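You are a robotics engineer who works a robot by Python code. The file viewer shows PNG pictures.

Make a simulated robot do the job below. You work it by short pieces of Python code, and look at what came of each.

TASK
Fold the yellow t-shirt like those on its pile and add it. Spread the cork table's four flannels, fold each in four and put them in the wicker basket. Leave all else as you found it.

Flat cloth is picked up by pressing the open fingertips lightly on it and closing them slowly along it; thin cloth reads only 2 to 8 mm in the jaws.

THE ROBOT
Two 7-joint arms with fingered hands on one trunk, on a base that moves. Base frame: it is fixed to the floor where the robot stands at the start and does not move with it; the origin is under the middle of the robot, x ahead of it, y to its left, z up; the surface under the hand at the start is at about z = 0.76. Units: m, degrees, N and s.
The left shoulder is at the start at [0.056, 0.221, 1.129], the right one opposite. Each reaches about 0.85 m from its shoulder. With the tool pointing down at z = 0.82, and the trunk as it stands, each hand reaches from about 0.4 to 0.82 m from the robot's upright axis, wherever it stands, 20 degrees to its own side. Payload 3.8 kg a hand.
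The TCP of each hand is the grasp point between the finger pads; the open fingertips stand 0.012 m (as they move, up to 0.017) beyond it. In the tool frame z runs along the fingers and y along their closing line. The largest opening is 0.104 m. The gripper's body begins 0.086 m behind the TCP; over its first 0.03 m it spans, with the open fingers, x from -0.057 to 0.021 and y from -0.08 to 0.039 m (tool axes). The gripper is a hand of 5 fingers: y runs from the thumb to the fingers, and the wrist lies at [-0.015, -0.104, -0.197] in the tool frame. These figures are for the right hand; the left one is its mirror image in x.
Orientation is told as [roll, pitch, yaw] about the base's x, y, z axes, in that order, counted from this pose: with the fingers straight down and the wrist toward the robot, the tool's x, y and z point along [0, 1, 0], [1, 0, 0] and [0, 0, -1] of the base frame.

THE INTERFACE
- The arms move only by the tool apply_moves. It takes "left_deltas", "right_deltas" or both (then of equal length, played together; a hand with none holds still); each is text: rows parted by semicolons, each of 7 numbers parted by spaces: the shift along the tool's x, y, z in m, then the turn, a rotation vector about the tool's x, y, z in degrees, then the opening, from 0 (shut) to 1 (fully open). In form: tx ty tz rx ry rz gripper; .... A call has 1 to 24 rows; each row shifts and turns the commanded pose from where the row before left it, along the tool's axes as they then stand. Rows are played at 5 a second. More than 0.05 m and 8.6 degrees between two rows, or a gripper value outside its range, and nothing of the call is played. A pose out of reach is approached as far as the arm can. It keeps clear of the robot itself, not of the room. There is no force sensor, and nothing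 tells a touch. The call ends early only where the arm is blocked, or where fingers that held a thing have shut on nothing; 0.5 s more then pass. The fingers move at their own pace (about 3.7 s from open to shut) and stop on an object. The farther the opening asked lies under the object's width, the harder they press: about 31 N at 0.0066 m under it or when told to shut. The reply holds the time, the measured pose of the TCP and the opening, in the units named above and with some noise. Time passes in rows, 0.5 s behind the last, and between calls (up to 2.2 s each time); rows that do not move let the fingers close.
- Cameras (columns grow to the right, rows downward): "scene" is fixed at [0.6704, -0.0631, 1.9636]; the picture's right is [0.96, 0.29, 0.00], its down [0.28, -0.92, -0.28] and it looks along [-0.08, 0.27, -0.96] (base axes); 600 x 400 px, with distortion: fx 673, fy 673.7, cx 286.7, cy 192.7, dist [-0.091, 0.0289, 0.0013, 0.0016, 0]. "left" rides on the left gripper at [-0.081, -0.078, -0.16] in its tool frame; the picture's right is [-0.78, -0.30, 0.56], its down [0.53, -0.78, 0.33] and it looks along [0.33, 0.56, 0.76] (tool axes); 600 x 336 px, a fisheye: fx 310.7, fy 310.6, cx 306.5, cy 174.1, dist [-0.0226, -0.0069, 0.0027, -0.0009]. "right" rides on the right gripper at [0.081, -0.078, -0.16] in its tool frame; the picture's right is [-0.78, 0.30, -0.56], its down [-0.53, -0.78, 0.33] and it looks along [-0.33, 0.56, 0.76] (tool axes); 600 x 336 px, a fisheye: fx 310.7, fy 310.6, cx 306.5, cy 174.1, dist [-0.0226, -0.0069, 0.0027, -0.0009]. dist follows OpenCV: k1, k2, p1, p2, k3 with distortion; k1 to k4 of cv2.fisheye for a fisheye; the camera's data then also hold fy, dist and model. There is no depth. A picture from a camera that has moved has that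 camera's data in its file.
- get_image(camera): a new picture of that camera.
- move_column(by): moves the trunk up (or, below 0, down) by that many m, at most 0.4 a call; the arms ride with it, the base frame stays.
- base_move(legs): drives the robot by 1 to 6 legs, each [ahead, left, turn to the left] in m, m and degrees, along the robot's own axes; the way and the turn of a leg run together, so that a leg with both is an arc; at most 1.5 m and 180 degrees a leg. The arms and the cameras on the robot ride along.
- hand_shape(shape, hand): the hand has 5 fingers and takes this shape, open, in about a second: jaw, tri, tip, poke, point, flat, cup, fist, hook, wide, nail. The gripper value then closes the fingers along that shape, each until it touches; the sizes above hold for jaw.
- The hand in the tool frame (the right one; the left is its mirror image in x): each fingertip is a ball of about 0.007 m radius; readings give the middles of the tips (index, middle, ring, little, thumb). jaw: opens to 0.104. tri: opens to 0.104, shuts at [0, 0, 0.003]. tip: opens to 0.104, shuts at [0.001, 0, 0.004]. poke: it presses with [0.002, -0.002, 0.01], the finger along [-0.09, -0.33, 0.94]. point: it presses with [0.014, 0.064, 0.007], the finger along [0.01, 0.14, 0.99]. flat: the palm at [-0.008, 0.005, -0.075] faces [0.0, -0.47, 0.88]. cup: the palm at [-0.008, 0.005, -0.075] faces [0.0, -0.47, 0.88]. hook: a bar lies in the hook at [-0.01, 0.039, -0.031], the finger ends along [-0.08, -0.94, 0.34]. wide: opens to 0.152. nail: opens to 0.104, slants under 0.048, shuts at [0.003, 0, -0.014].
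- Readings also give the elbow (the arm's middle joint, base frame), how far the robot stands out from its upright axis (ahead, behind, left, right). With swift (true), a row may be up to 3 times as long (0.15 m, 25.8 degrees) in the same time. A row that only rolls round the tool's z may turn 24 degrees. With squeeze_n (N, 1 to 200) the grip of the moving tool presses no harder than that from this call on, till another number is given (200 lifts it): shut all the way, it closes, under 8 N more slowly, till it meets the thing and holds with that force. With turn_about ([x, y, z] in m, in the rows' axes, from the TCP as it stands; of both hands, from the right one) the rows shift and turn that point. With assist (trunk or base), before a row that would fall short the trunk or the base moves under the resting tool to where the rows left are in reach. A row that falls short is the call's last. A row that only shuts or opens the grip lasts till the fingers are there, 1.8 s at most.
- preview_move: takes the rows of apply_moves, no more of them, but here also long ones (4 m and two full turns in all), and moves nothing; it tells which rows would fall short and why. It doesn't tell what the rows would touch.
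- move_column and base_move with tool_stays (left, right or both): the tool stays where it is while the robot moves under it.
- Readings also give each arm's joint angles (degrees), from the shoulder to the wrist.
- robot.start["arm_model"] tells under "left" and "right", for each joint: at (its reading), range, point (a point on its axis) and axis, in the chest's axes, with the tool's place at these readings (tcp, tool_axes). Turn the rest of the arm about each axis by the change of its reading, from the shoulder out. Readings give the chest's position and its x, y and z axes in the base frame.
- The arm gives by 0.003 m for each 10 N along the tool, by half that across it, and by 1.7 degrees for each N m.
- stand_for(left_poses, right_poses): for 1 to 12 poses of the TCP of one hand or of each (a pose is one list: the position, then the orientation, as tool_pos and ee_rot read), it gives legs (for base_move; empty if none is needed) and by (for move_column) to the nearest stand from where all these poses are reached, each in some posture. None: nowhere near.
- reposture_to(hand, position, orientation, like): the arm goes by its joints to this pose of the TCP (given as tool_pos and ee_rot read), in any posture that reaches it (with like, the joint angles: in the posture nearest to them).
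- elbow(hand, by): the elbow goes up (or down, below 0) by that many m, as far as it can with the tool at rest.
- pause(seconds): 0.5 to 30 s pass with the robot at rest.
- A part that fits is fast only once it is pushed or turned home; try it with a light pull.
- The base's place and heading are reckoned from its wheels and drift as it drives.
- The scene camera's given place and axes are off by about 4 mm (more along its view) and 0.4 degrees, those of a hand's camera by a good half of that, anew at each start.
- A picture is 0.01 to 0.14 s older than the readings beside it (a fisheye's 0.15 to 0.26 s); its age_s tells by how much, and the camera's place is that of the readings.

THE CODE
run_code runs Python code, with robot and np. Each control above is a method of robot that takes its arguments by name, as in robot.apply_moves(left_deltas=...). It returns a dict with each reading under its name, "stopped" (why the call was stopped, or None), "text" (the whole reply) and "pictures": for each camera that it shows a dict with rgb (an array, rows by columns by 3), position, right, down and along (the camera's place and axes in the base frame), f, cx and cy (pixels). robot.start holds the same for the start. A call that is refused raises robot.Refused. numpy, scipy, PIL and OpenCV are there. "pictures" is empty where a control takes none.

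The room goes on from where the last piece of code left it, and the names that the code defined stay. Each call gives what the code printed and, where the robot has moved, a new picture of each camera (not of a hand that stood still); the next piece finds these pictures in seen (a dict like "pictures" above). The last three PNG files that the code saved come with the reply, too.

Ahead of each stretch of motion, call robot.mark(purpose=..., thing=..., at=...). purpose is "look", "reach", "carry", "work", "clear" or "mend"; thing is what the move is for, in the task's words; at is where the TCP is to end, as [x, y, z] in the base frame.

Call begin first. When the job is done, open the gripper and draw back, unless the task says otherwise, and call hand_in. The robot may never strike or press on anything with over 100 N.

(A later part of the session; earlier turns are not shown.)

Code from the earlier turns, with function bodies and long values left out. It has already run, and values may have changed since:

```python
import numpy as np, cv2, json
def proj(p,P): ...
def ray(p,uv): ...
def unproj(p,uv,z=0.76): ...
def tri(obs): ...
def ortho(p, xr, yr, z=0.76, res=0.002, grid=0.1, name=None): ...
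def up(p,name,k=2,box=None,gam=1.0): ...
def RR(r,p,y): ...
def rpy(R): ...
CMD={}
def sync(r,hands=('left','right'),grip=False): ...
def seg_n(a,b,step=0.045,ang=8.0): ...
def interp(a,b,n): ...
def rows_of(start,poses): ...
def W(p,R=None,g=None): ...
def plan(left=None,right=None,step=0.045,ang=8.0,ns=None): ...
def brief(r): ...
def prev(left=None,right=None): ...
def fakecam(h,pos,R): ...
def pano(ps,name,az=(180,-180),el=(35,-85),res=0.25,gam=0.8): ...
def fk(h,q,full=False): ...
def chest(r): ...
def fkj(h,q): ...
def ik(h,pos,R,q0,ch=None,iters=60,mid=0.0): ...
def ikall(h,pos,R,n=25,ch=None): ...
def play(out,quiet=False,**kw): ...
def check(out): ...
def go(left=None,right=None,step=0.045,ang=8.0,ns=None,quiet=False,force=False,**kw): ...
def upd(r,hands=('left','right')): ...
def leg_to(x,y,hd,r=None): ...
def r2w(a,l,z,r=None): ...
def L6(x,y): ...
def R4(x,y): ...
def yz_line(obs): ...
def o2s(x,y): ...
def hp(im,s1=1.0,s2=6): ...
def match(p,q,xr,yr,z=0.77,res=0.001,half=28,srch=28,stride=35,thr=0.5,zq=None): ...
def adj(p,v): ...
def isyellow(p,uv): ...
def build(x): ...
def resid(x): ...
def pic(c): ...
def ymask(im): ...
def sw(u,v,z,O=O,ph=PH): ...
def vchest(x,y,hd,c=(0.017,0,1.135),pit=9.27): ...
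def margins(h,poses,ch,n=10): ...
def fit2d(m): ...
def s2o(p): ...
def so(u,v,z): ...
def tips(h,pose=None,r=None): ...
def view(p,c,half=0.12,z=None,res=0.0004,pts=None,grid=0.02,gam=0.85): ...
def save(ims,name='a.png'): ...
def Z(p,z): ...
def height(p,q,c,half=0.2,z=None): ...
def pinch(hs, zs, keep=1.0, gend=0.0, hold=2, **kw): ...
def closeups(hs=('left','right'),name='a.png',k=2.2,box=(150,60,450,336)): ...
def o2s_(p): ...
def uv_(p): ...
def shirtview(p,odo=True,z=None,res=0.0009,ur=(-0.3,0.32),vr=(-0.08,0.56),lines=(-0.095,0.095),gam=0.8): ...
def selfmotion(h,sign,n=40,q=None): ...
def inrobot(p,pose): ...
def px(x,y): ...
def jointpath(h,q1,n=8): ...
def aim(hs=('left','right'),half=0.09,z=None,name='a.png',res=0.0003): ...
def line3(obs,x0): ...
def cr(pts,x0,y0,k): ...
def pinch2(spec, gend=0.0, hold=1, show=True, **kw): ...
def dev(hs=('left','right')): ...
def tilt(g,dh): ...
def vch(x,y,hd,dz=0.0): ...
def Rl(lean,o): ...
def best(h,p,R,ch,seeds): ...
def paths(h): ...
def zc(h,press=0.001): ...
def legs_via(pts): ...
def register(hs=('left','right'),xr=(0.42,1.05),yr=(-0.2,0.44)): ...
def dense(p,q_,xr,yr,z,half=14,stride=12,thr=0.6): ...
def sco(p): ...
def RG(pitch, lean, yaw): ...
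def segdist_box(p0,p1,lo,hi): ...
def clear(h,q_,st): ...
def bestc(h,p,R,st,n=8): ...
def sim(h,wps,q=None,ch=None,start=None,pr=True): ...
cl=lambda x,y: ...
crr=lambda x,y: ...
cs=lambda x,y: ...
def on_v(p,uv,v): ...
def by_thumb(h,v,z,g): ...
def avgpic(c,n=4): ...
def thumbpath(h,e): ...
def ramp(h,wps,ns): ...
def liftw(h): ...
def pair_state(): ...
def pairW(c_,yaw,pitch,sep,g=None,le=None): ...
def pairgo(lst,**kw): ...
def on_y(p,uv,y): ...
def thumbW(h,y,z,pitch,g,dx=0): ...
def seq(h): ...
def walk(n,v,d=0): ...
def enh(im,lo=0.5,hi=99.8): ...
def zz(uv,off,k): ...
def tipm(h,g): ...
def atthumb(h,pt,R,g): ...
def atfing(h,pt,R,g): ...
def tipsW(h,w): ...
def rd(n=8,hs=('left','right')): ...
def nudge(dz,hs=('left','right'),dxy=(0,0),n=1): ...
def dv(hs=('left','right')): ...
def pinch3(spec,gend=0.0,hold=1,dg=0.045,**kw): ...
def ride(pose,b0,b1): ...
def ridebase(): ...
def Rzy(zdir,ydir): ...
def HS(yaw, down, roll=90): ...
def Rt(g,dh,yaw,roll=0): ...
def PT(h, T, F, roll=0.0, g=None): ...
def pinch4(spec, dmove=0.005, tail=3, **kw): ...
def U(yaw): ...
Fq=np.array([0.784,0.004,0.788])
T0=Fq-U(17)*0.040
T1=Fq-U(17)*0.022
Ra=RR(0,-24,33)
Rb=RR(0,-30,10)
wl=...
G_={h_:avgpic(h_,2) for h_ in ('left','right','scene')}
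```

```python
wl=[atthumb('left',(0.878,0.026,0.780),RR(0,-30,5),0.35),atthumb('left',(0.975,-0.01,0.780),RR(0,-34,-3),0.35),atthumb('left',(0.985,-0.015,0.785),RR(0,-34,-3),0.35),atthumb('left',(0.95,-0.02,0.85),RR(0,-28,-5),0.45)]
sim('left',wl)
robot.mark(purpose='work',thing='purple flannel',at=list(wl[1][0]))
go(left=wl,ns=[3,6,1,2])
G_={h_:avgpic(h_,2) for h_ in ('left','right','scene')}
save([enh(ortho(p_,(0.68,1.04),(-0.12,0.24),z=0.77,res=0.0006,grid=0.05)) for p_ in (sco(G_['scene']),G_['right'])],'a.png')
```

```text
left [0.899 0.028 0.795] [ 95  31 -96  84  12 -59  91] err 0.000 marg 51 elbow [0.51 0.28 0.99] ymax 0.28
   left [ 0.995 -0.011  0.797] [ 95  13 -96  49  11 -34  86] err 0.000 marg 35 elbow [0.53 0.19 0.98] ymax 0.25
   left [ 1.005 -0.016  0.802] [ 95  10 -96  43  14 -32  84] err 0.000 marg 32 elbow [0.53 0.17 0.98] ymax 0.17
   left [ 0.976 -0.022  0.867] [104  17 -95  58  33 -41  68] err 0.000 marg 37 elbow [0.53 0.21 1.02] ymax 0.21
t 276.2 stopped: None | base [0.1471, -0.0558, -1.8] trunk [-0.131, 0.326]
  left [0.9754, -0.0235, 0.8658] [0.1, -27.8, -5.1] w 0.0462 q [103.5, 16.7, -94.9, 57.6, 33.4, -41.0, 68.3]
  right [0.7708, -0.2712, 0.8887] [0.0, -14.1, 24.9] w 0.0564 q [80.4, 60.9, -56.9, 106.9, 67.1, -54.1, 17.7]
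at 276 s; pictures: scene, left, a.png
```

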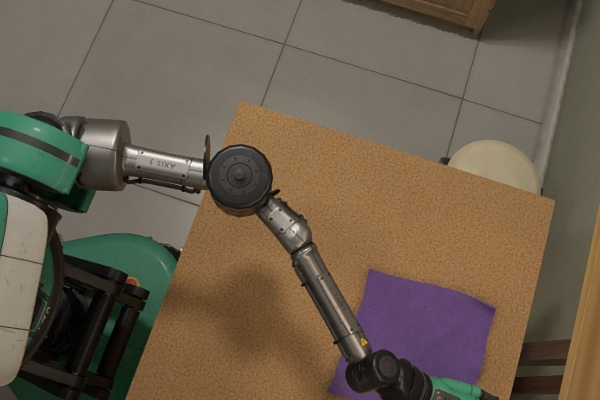

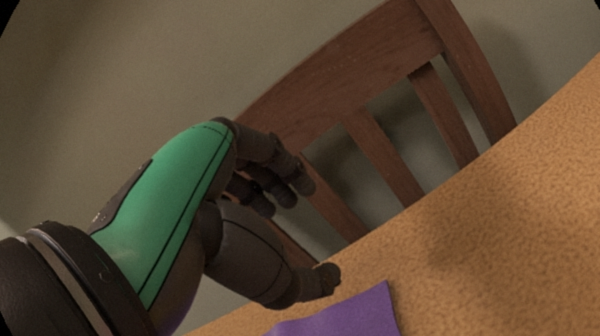

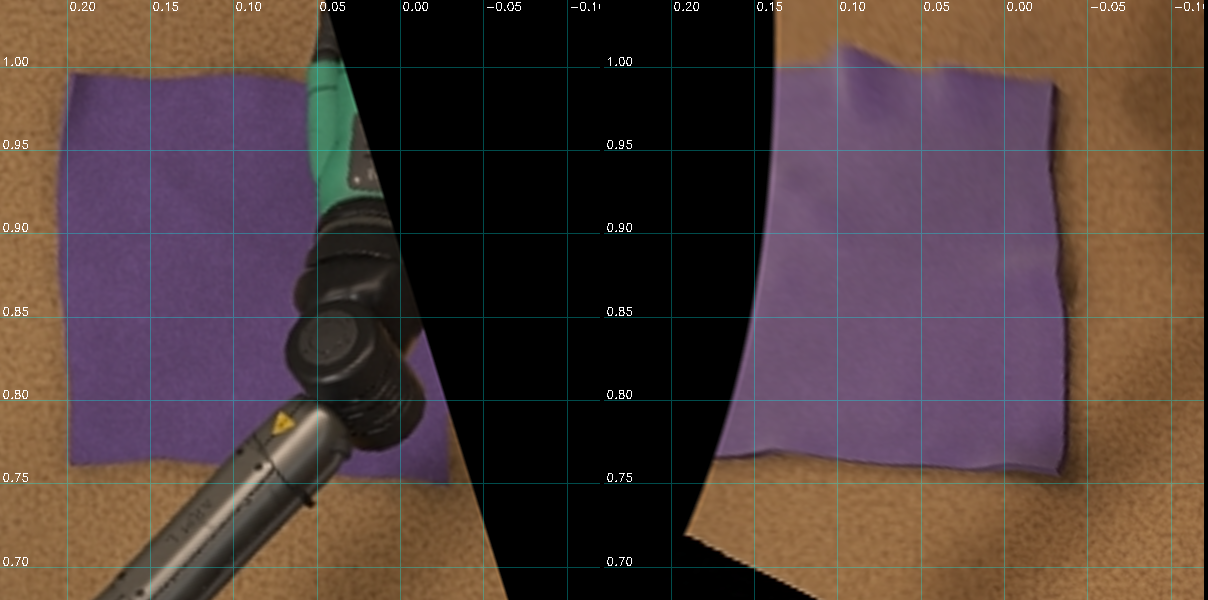

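```python
b0=ridebase(); b1=(0.02,-0.185,-5)
tl=W((0.565,-0.09,0.92),(0,-5,-20),0.5); tr=W((0.555,-0.41,0.92),(0,-5,15),0.5)
wl=[ride(tl,b1,b0)]; wr=[ride(tr,b1,b0)]
print(wl[0][0],wr[0][0]); sim('left',wl); sim('right',wr)
robot.mark(purpose='reach',thing='pink flannel',at=[0.565,-0.09,0.92])
go(left=wl,right=wr)
upd(robot.base_move(legs=[leg_to(*b1)]))
G_={h_:avgpic(h_,4) for h_ in ('left','right')}
save([enh(ortho(G_[h_],(0.41,0.73),(-0.40,-0.10),z=0.775,res=0.00048,grid=0.05)) for h_ in ('left','right')],'a.png')
up(G_['left'],'l.png',gam=0.9); up(G_['right'],'r.png',gam=0.9)
```

```text
[0.68594717 0.06947459 0.92      ] [ 0.69382565 -0.25058467  0.92      ]
   left [0.686 0.069 0.92 ] [118  63 -91 125  68 -68  53] err 0.000 marg 18 elbow [0.41 0.4  1.07] ymax 0.40
   right [ 0.694 -0.251  0.92 ] [ 86  63 -56 120  67 -74  35] err 0.000 marg 23 elbow [ 0.37 -0.53  1.  ] ymax -0.53
t 278.0 stopped: None | base [0.1471, -0.0557, -1.8] trunk [-0.131, 0.326]
  left [0.6854, 0.0689, 0.9197] [0.1, -5.5, -16.6] w 0.0507 q [116.0, 62.6, -88.8, 125.5, 66.6, -68.2, 53.6]
  right [0.6948, -0.2511, 0.9192] [-0.1, -5.3, 18.3] w 0.0524 q [85.4, 62.7, -55.6, 120.3, 66.4, -73.1, 34.2]
t 280.2 stopped: None | base [0.0209, -0.1835, -5.2] trunk [-0.132, 0.325]
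  left [0.5652, -0.09, 0.9188] [0.0, -4.9, -19.8] w 0.0507 q [116.0, 62.3, -88.7, 125.1, 67.2, -68.5, 53.4]
  right [0.5565, -0.4097, 0.9189] [-0.1, -5.2, 15.1] w 0.0524 q [85.4, 62.8, -55.6, 120.3, 66.6, -73.2, 34.1]
at 280 s; pictures: scene, right, left, a.png, l.png, r.png
```

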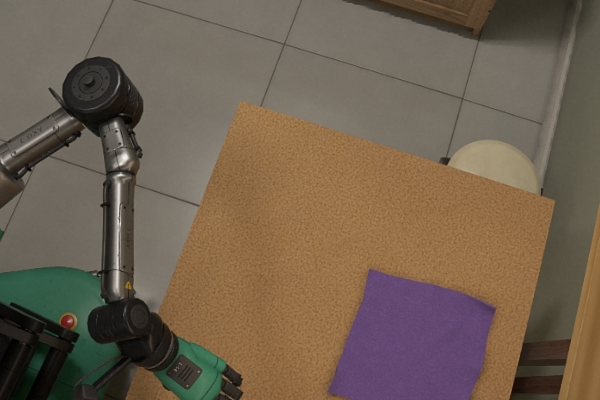

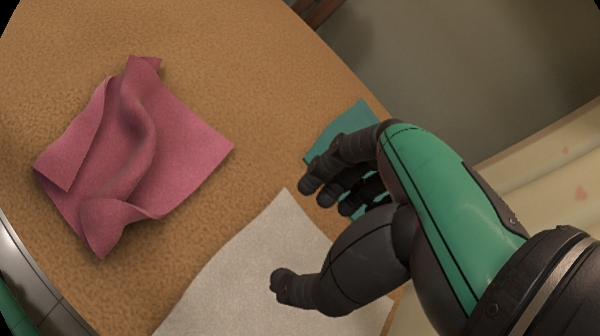

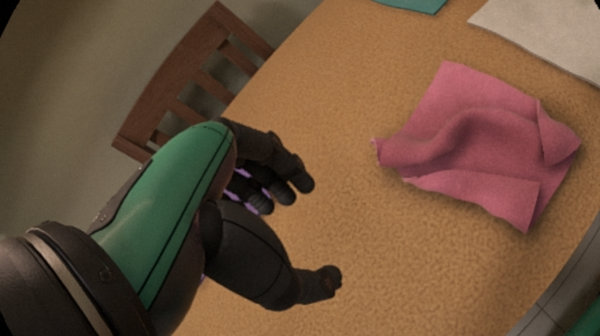

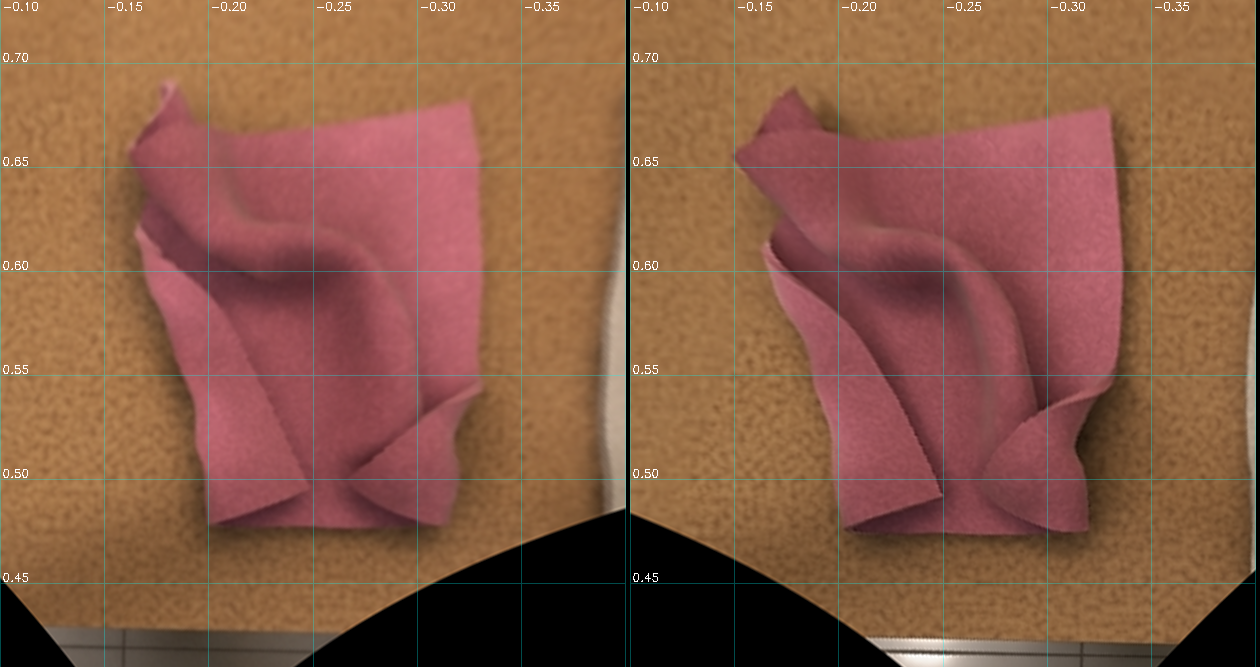

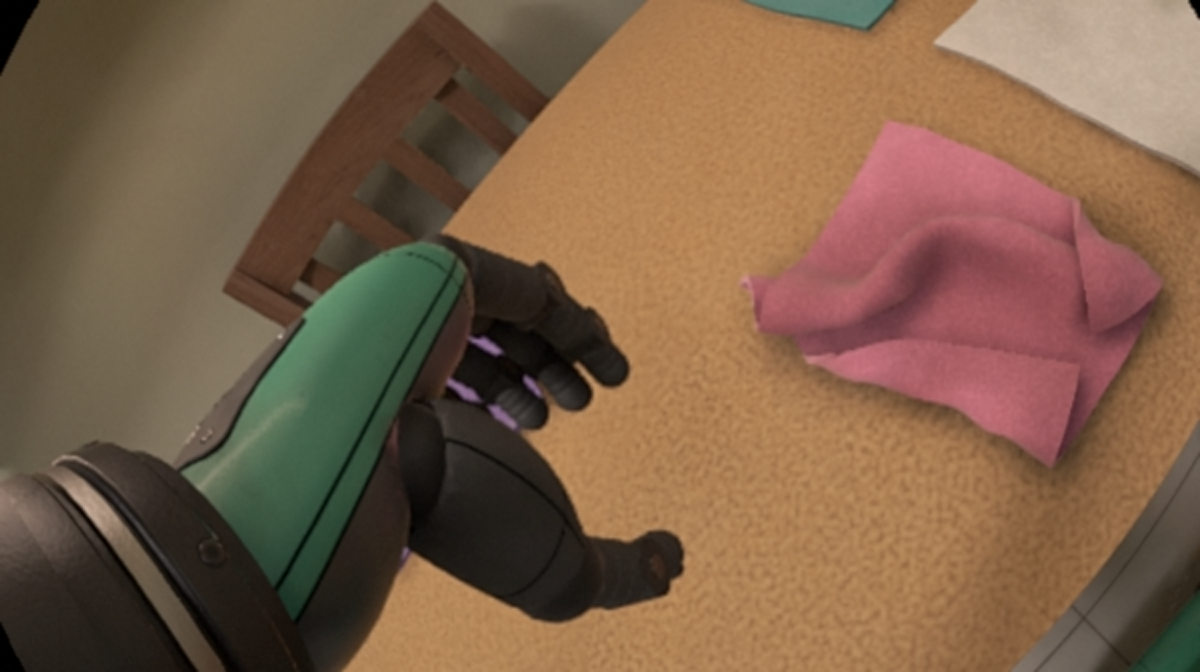

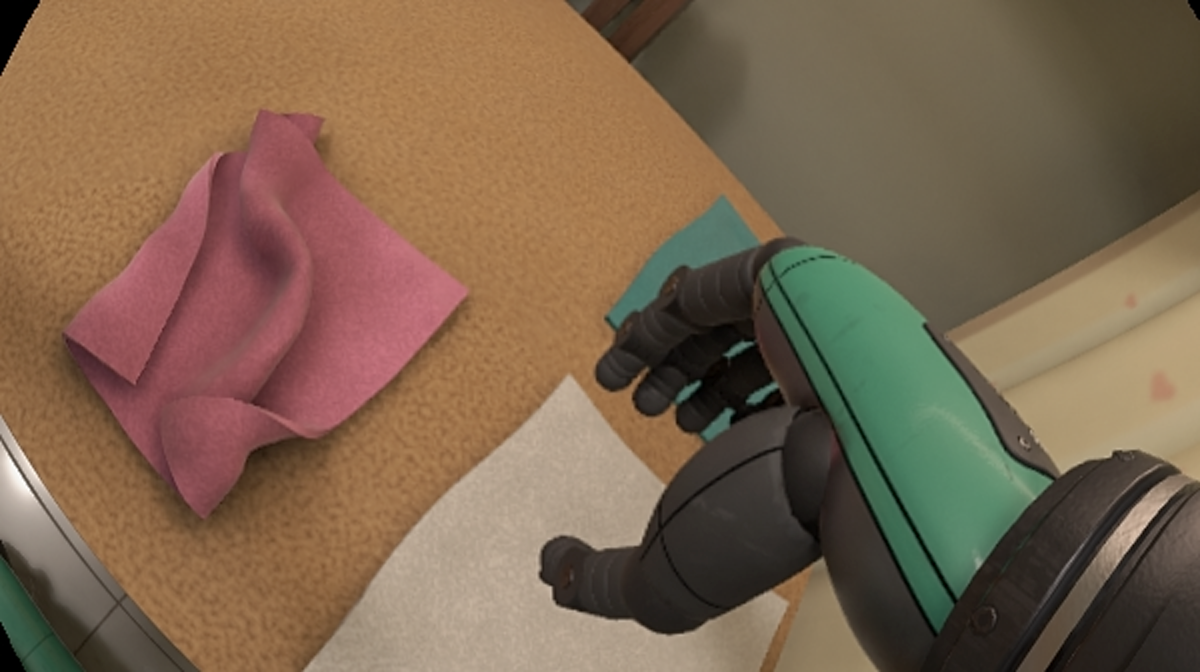

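```python
up(enh(G_['right']['rgb'][45:270,25:245]),'r.png',k=5,gam=0.9); up(enh(G_['left']['rgb'][50:240,360:595]),'l.png',k=5,gam=0.9)
for k_,(ur,ul) in {'NL corner':((136,384),(1079,365)),'FR':((468,291),(891,121)),'foldNL':((64,335),(1054,465)),'foldNR':((205,518),(1163,284)),'FLtip':((325,118),(742,280)),'pleat':((260,109),(760,330)),'Lflap end':((218,153),(806,359)),'Rflap end':((318,437),(1077,199))}.items():
    X_,e_=tri([(G_['right'],zz(ur,(0,0),2)),(G_['left'],zz(ul,(0,0),2))]); print(k_,X_.round(4),e_)
```

```text
NL corner [ 0.4949 -0.2492  0.7717] [array([ 1. , -0.9]), array([1. , 0.9])]
FR [ 0.6831 -0.329   0.7687] [array([ 0.2, -0.1]), array([0.1, 0.2])]
foldNL [ 0.4775 -0.2023  0.7706] [array([ 0.5, -0.4]), array([0.5, 0.5])]
foldNR [ 0.478  -0.3189  0.7646] [array([ 0.4, -0.3]), array([0.3, 0.3])]
FLtip [ 0.6882 -0.1797  0.7769] [array([ 0.3, -0.2]), array([0.3, 0.3])]
pleat [ 0.6437 -0.1608  0.792 ] [array([ 0.3, -0.2]), array([0.3, 0.3])]
Lflap end [ 0.6143 -0.1651  0.7778] [array([ 2.3, -2.1]), array([2.5, 2.2])]
Rflap end [ 0.5456 -0.3315  0.7746] [array([-0.8,  1. ]), array([-0.9, -0.7])]
at 280 s; pictures: r.png, l.png
```

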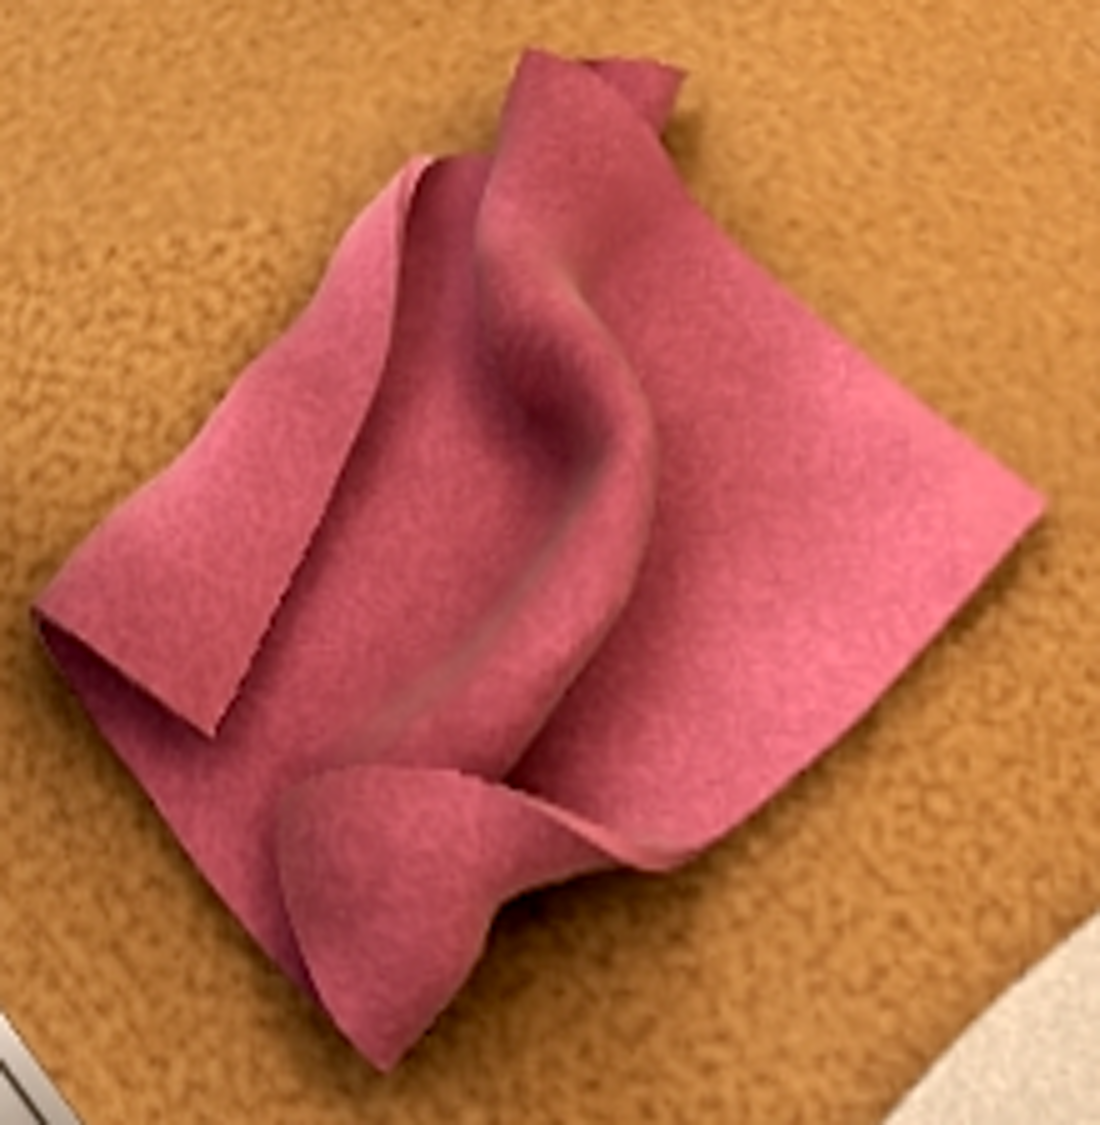

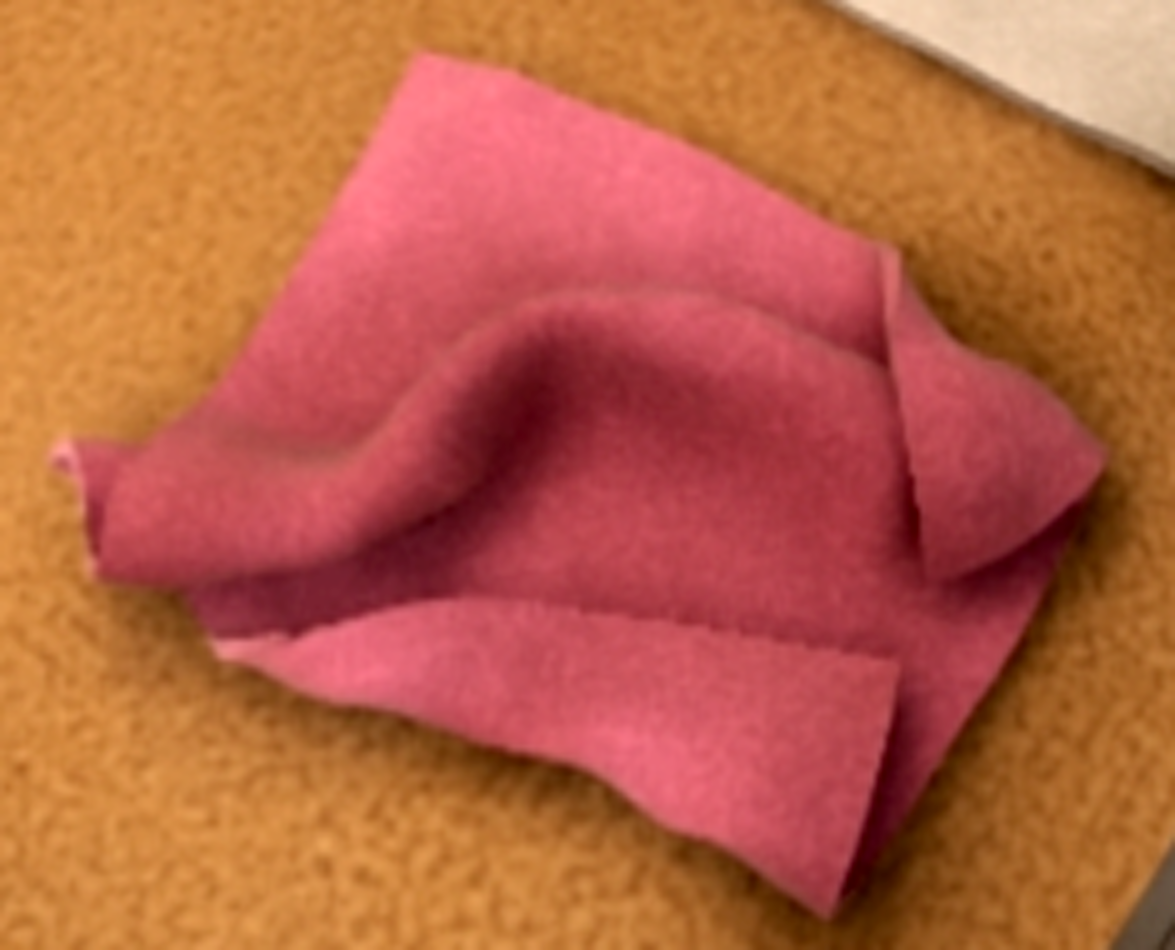

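```python
Ra=RR(0,-20,-25)
wl=[atthumb('left',(0.515,-0.24,0.83),Ra,0.5),atthumb('left',(0.517,-0.254,0.779),Ra,0.5),atthumb('left',(0.505,-0.135,0.779),Ra,0.5),atthumb('left',(0.53,-0.09,0.85),RR(0,-12,-30),0.4)]
sim('left',wl); print(tipsW('left',wl[1]).round(3))
wr=[W((0.55,-0.43,0.89),(0,-12,22),0.5),None,W((0.545,-0.37,0.86),(0,-18,25),0.5),W((0.54,-0.32,0.85),(0,-20,25),0.5)]
sim('right',[w for w in wr if w])
robot.mark(purpose='work',thing='pink flannel',at=list(wl[2][0]))
go(left=wl,right=wr,ns=[4,3,6,3])
G_={h_:avgpic(h_,2) for h_ in ('left','right')}
save([enh(ortho(G_[h_],(0.41,0.73),(-0.40,-0.10),z=0.775,res=0.00048,grid=0.05)) for h_ in ('left','right')],'a.png')
up(G_['left'],'l.png',gam=0.9)
```

```text
left [ 0.543 -0.253  0.844] [104  37 -97 126  28 -69  83] err 0.000 marg 15 elbow [0.39 0.16 1.03] ymax 0.24
   left [ 0.545 -0.267  0.793] [  99   33 -101  121   19  -68   87] err 0.000 marg 20 elbow [0.4  0.14 1.  ] ymax 0.15
   left [ 0.533 -0.148  0.793] [ 101   60 -105  135   16  -57   82] err 0.000 marg 8 elbow [0.32 0.25 1.02] ymax 0.25
   left [ 0.553 -0.104  0.859] [ 117   68 -104  131   53  -49   54] err 0.000 marg 9 elbow [0.29 0.27 1.06] ymax 0.27
[[ 0.572 -0.286  0.801]
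 [ 0.579 -0.271  0.801]
 [ 0.585 -0.255  0.804]
 [ 0.588 -0.239  0.816]
 [ 0.517 -0.254  0.779]]
   right [ 0.55 -0.43  0.89] [ 77  74 -55 124  69 -55  25] err 0.000 marg 19 elbow [ 0.17 -0.69  1.  ] ymax -0.69
   right [ 0.545 -0.37   0.86 ] [ 72  70 -58 130  52 -48  36] err 0.000 marg 14 elbow [ 0.18 -0.69  0.98] ymax -0.69
   right [ 0.54 -0.32  0.85] [ 70  62 -60 132  40 -53  45] err 0.000 marg 12 elbow [ 0.21 -0.67  0.96] ymax -0.67
t 284.1 stopped: None | base [0.021, -0.1835, -5.2] trunk [-0.132, 0.325]
  left [0.5534, -0.1039, 0.8593] [-0.2, -12.3, -30.0] w 0.0422 q [113.7, 68.0, -100.4, 131.3, 52.7, -49.8, 53.5]
  right [0.5398, -0.3197, 0.8501] [0.1, -20.1, 24.9] w 0.0524 q [68.7, 61.4, -59.1, 131.7, 39.3, -53.3, 44.2]
at 284 s; pictures: scene, right, left, a.png, l.png
```

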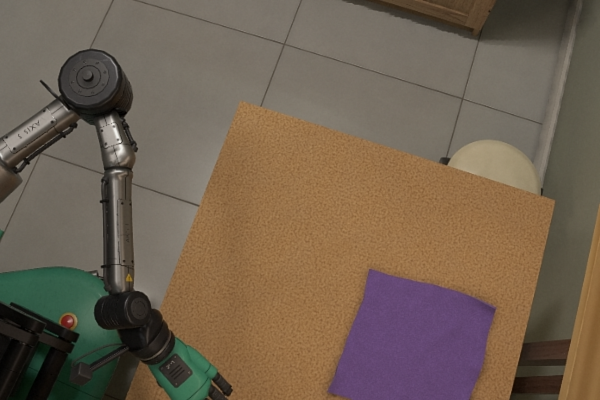

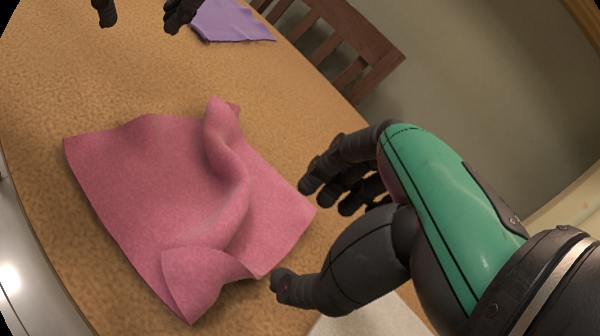

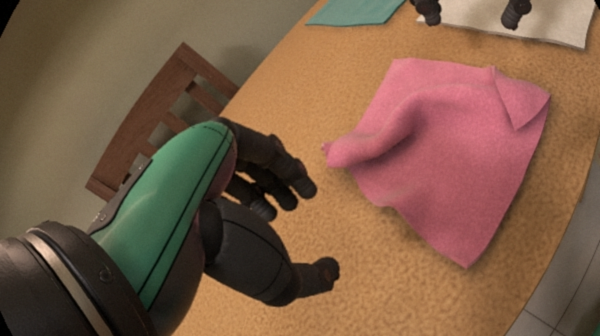

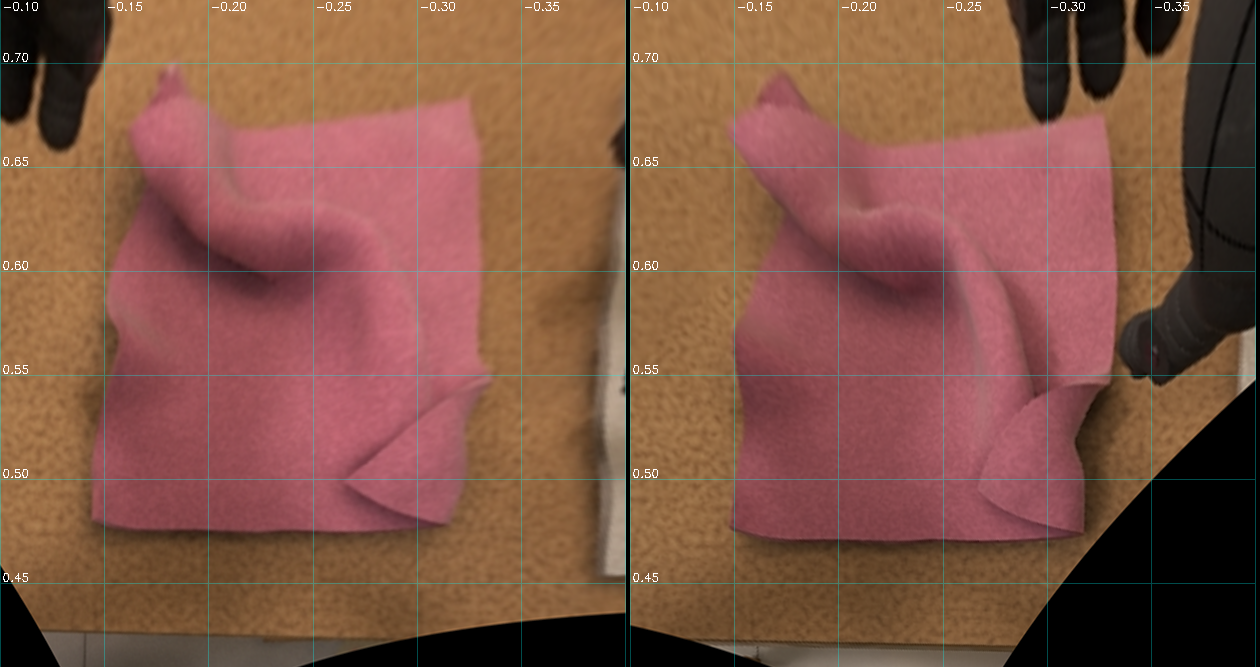

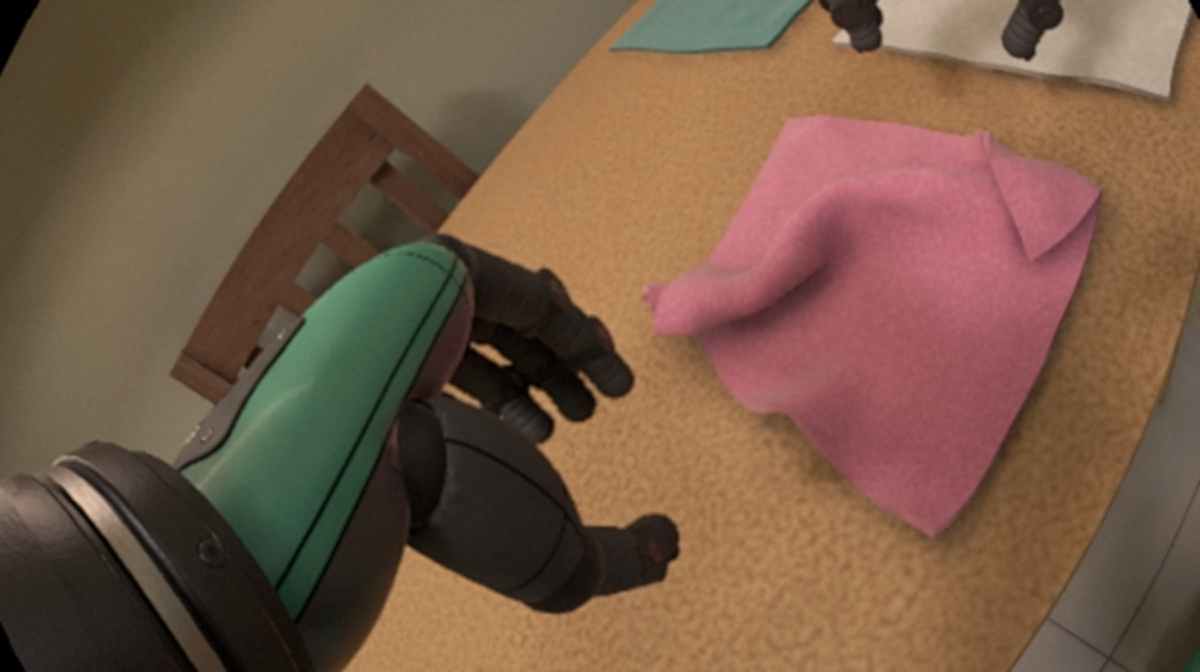

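```python
Ra=RR(0,-18,25)
wr=[atthumb('right',(0.503,-0.252,0.815),Ra,0.5),atthumb('right',(0.503,-0.25,0.779),Ra,0.5),atthumb('right',(0.487,-0.362,0.779),Ra,0.5),atthumb('right',(0.55,-0.37,0.85),RR(0,-8,25),0.4)]
sim('right',wr); print(tipsW('right',wr[1]).round(3))
robot.mark(purpose='work',thing='pink flannel',at=list(wr[2][0]))
go(right=wr,ns=[3,2,6,3])
G_={h_:avgpic(h_,2) for h_ in ('left','right')}
save([enh(ortho(G_[h_],(0.41,0.73),(-0.40,-0.10),z=0.775,res=0.00048,grid=0.05)) for h_ in ('left','right')],'a.png')
up(G_['left'],'l.png',gam=0.9)
```

```text
right [ 0.531 -0.239  0.828] [ 69  45 -65 129  28 -65  50] err 0.000 marg 13 elbow [ 0.26 -0.61  0.92] ymax -0.61
   right [ 0.531 -0.237  0.792] [ 65  44 -67 127  23 -62  51] err 0.000 marg 16 elbow [ 0.25 -0.61  0.9 ] ymax -0.61
   right [ 0.515 -0.349  0.792] [ 62  69 -63 133  33 -45  46] err 0.000 marg 10 elbow [ 0.17 -0.68  0.96] ymax -0.64
   right [ 0.575 -0.358  0.857] [ 80  57 -61 117  60 -61  29] err 0.000 marg 17 elbow [ 0.24 -0.66  0.97] ymax -0.66
[[ 0.558 -0.218  0.799]
 [ 0.566 -0.233  0.799]
 [ 0.572 -0.249  0.802]
 [ 0.575 -0.264  0.814]
 [ 0.503 -0.25   0.779]]
t 287.3 stopped: None | base [0.021, -0.1835, -5.2] trunk [-0.132, 0.325]
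  left [0.553, -0.1041, 0.8588] [0.1, -11.9, -30.0] w 0.0422 q [113.9, 67.6, -100.4, 131.3, 52.9, -50.5, 53.5]
  right [0.5748, -0.3587, 0.8574] [0.2, -8.1, 24.9] w 0.0405 q [79.5, 57.3, -60.8, 117.6, 60.2, -61.5, 29.0]
at 287 s; pictures: scene, right, a.png, l.png
```

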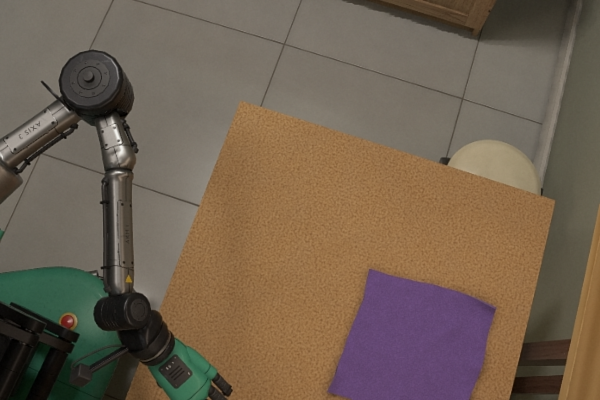

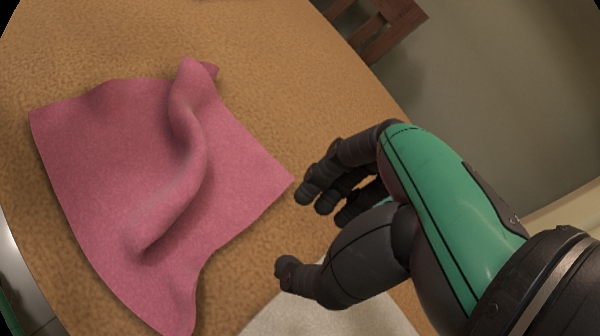

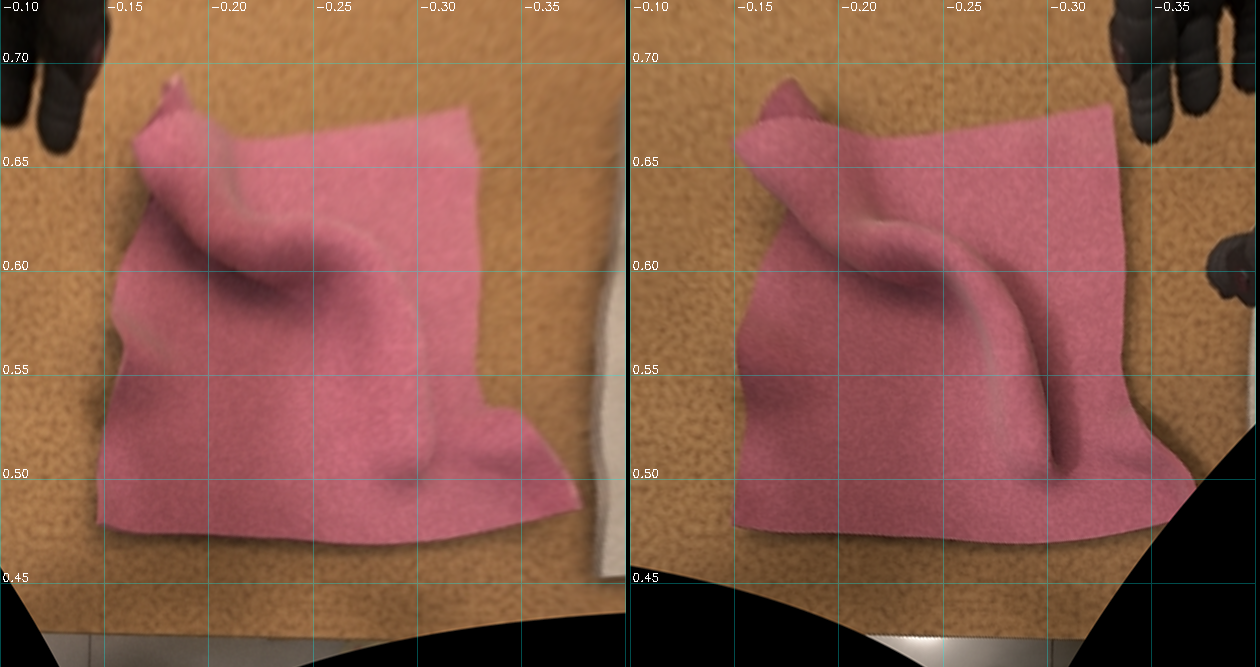

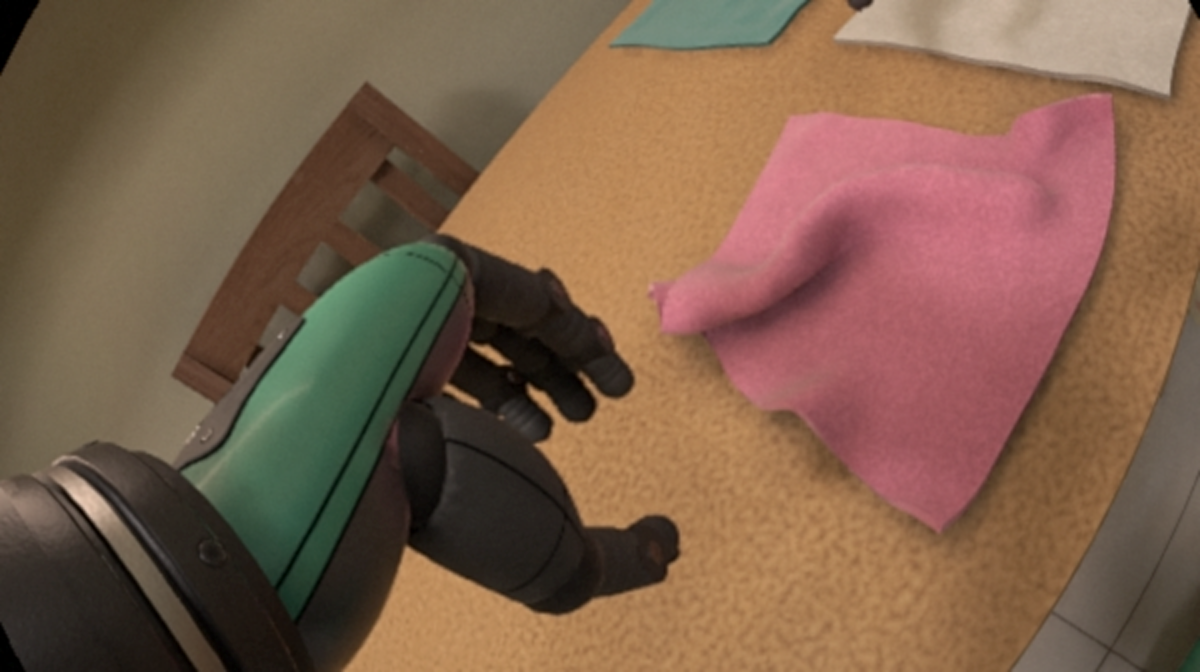

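```python
def TF(T,yaw,L,zt,zf):
    T=np.array([T[0],T[1],zt]); F=T+U(yaw)*L; F[2]=zf; return T,F
def lift(w,dz,dxy=(0,0)): return [w[0]+np.array([dxy[0],dxy[1],dz]),w[1],w[2]]
pl_=PT('left',*TF((0.545,-0.165),-35,0.046,0.7745,0.7745)); pr_=PT('right',*TF((0.622,-0.317),35,0.046,0.7745,0.7745))
wl=[lift(pl_,0.025,(-0.003,0.005)),pl_]; wr=[lift(pr_,0.025,(0,-0.005)),pr_]
sim('left',wl); sim('right',wr)
robot.mark(purpose='reach',thing='pink flannel',at=list(pr_[0]))
go(left=wl,right=wr,ns=[3,3],quiet=True); dv()
G_=aim(half=0.09,z=0.768)
```

```text
left [ 0.561 -0.173  0.803] [ 111   48 -103  117   60  -53   51] err 0.000 marg 19 elbow [0.36 0.2  1.05] ymax 0.24
   left [ 0.564 -0.178  0.778] [ 108   46 -104  115   56  -51   53] err 0.000 marg 29 elbow [0.37 0.2  1.04] ymax 0.20
   right [ 0.641 -0.309  0.803] [ 83  38 -67  92  66 -62  10] err 0.000 marg 34 elbow [ 0.31 -0.59  0.95] ymax -0.59
   right [ 0.641 -0.304  0.778] [ 81  37 -68  91  64 -59  11] err 0.000 marg 52 elbow [ 0.31 -0.59  0.95] ymax -0.59
left cmd [ 0.5638 -0.1782  0.778 ] dev [-1.1 -0.4  0.9] drot [-0.3 -0.1 -0.1] w 0.0323 tips [[-6.1, 21.9, 4.3], [10.6, 22.0, 4.0], [0.3, -22.6, 2.2]] z [0.7751 0.7754 0.7787 0.7762]
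right cmd [ 0.6408 -0.3038  0.778 ] dev [-0.5 -0.2  2.8] drot [-0.2 -0.1 -0.2] w 0.032 tips [[5.9, 21.1, 4.1], [-10.5, 22.8, 3.7], [-0.5, -23.6, 2.3]] z [0.7771 0.7776 0.7809 0.778 ]
at 289 s; pictures: scene, right, left, a.png
```

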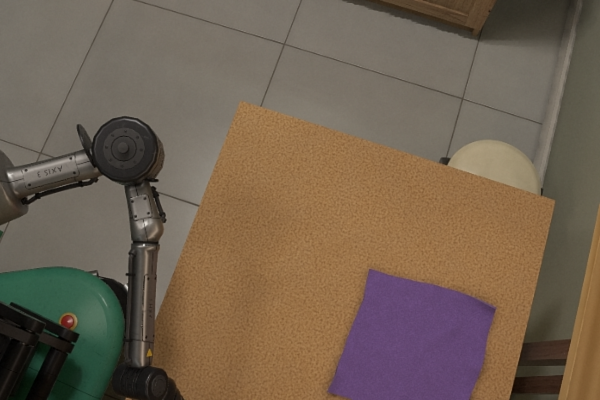

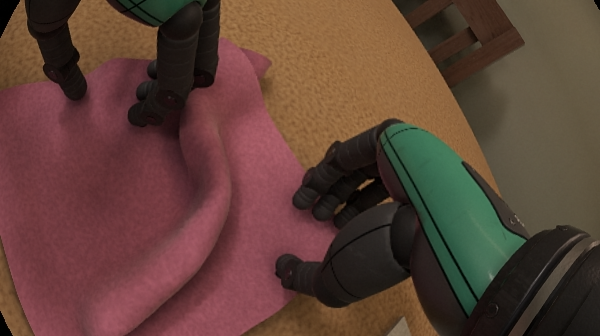

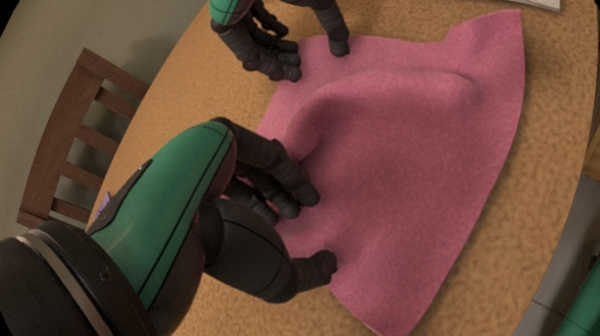

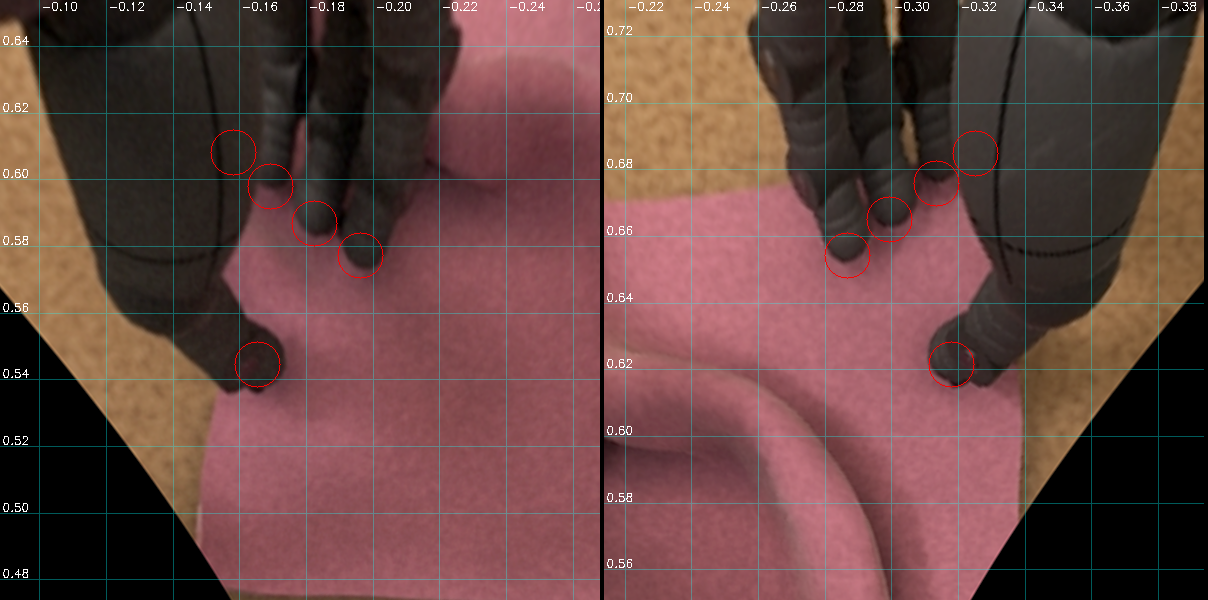

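```python
robot.mark(purpose='work',thing='pink flannel',at=[0.673,-0.339,0.78])
wl=[lift(pl_,0,(0,0.002)),lift(pl_,0,(0,0.017))]; wr=[lift(pr_,0.0015,(0.003,-0.003)),lift(pr_,0.0015,(0.032,-0.036))]
go(left=wl,right=wr,ns=[1,6],quiet=True); dv()
G_={h_:avgpic(h_,2) for h_ in ('left','right')}
save([enh(ortho(G_[h_],(0.44,0.76),(-0.40,-0.10),z=0.77,res=0.00048,grid=0.05)) for h_ in ('left','right')],'a.png')
```

```text
left cmd [ 0.5638 -0.1612  0.778 ] dev [-0.4 -0.5  1. ] drot [-0.2 -0.1 -0.2] w 0.0313 tips [[-5.6, 23.4, 4.2], [10.6, 22.0, 4.0], [0.4, -23.4, 3.1]] z [0.7753 0.7754 0.7787 0.7754]
right cmd [ 0.6728 -0.3398  0.7795] dev [-0.8 -0.3  1.8] drot [-0.2  0.  -0.2] w 0.0316 tips [[5.9, 21.1, 4.1], [-10.6, 22.1, 4.3], [-0.5, -23.6, 2.3]] z [0.7776 0.7775 0.7814 0.7785]
at 291 s; pictures: scene, right, left, a.png
```

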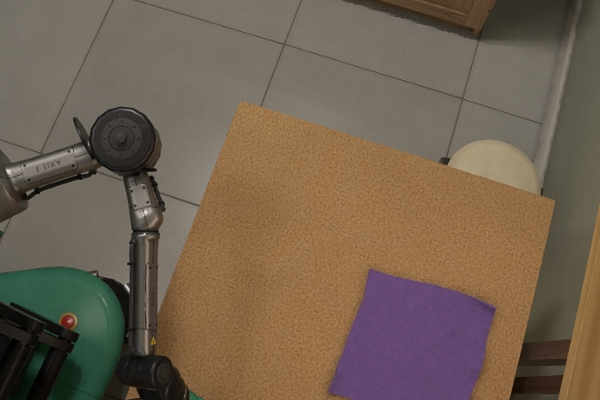

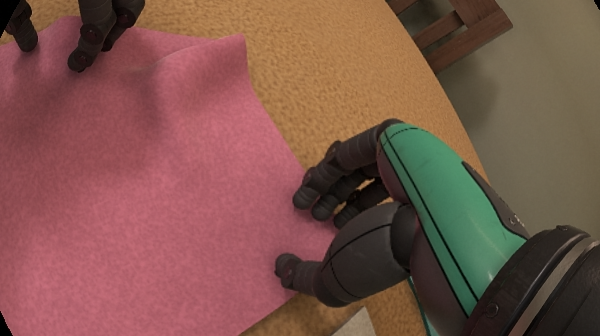

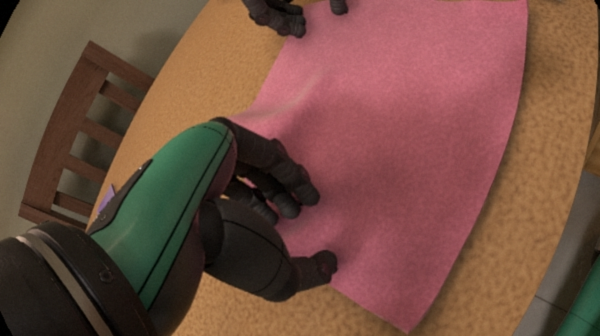

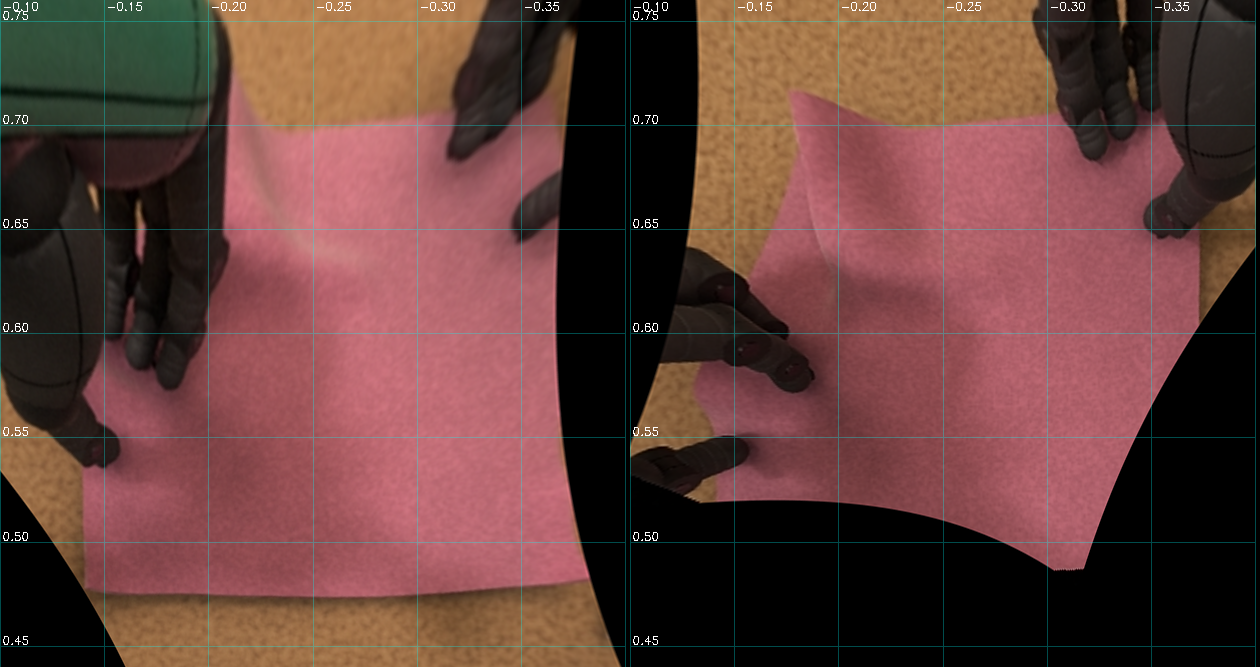

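```python
Ra=RR(0,-24,-20)
wl=[lift(CMD['left'],0.025,(0.01,0.005)),atthumb('left',(0.64,-0.165,0.80),Ra,0.55),atthumb('left',(0.652,-0.177,0.7748),Ra,0.55)]
sim('left',wl); print(tipsW('left',wl[-1]).round(3))
robot.mark(purpose='work',thing='pink flannel',at=list(wl[-1][0]))
go(left=wl,ns=[1,4,3],quiet=True); dv()
G_=closeups(box=(60,0,450,336),k=1.7)
```

```text
left [ 0.574 -0.156  0.803] [ 112   50 -104  115   62  -51   47] err 0.000 marg 29 elbow [0.36 0.21 1.06] ymax 0.21
   left [ 0.67  -0.176  0.817] [ 102   44 -100  108   22  -50   79] err 0.000 marg 29 elbow [0.37 0.19 1.02] ymax 0.21
   left [ 0.682 -0.188  0.792] [  99   41 -100  103   19  -48   81] err 0.000 marg 40 elbow [0.38 0.17 1.01] ymax 0.17
[[ 0.712 -0.205  0.803]
 [ 0.718 -0.189  0.803]
 [ 0.723 -0.173  0.807]
 [ 0.723 -0.157  0.818]
 [ 0.652 -0.177  0.775]]
left cmd [ 0.6818 -0.1879  0.7922] dev [-0.9 -0.8  1.6] drot [-0.1  0.1  0.1] w 0.0568 tips [[-6.7, 34.3, 4.1], [11.2, 35.6, 4.2], [0.5, -37.2, 3.4]] z [0.8041 0.8045 0.8091 0.7755]
right cmd [ 0.6728 -0.3398  0.7795] dev [-0.7 -0.2  2. ] drot [-0.2 -0.1 -0.1] w 0.0306 tips [[5.9, 21.1, 4.1], [-11.4, 23.6, 4.0], [-0.4, -22.9, 3.6]] z [0.7778 0.778  0.7816 0.7774]
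at 293 s; pictures: scene, left, a.png
```

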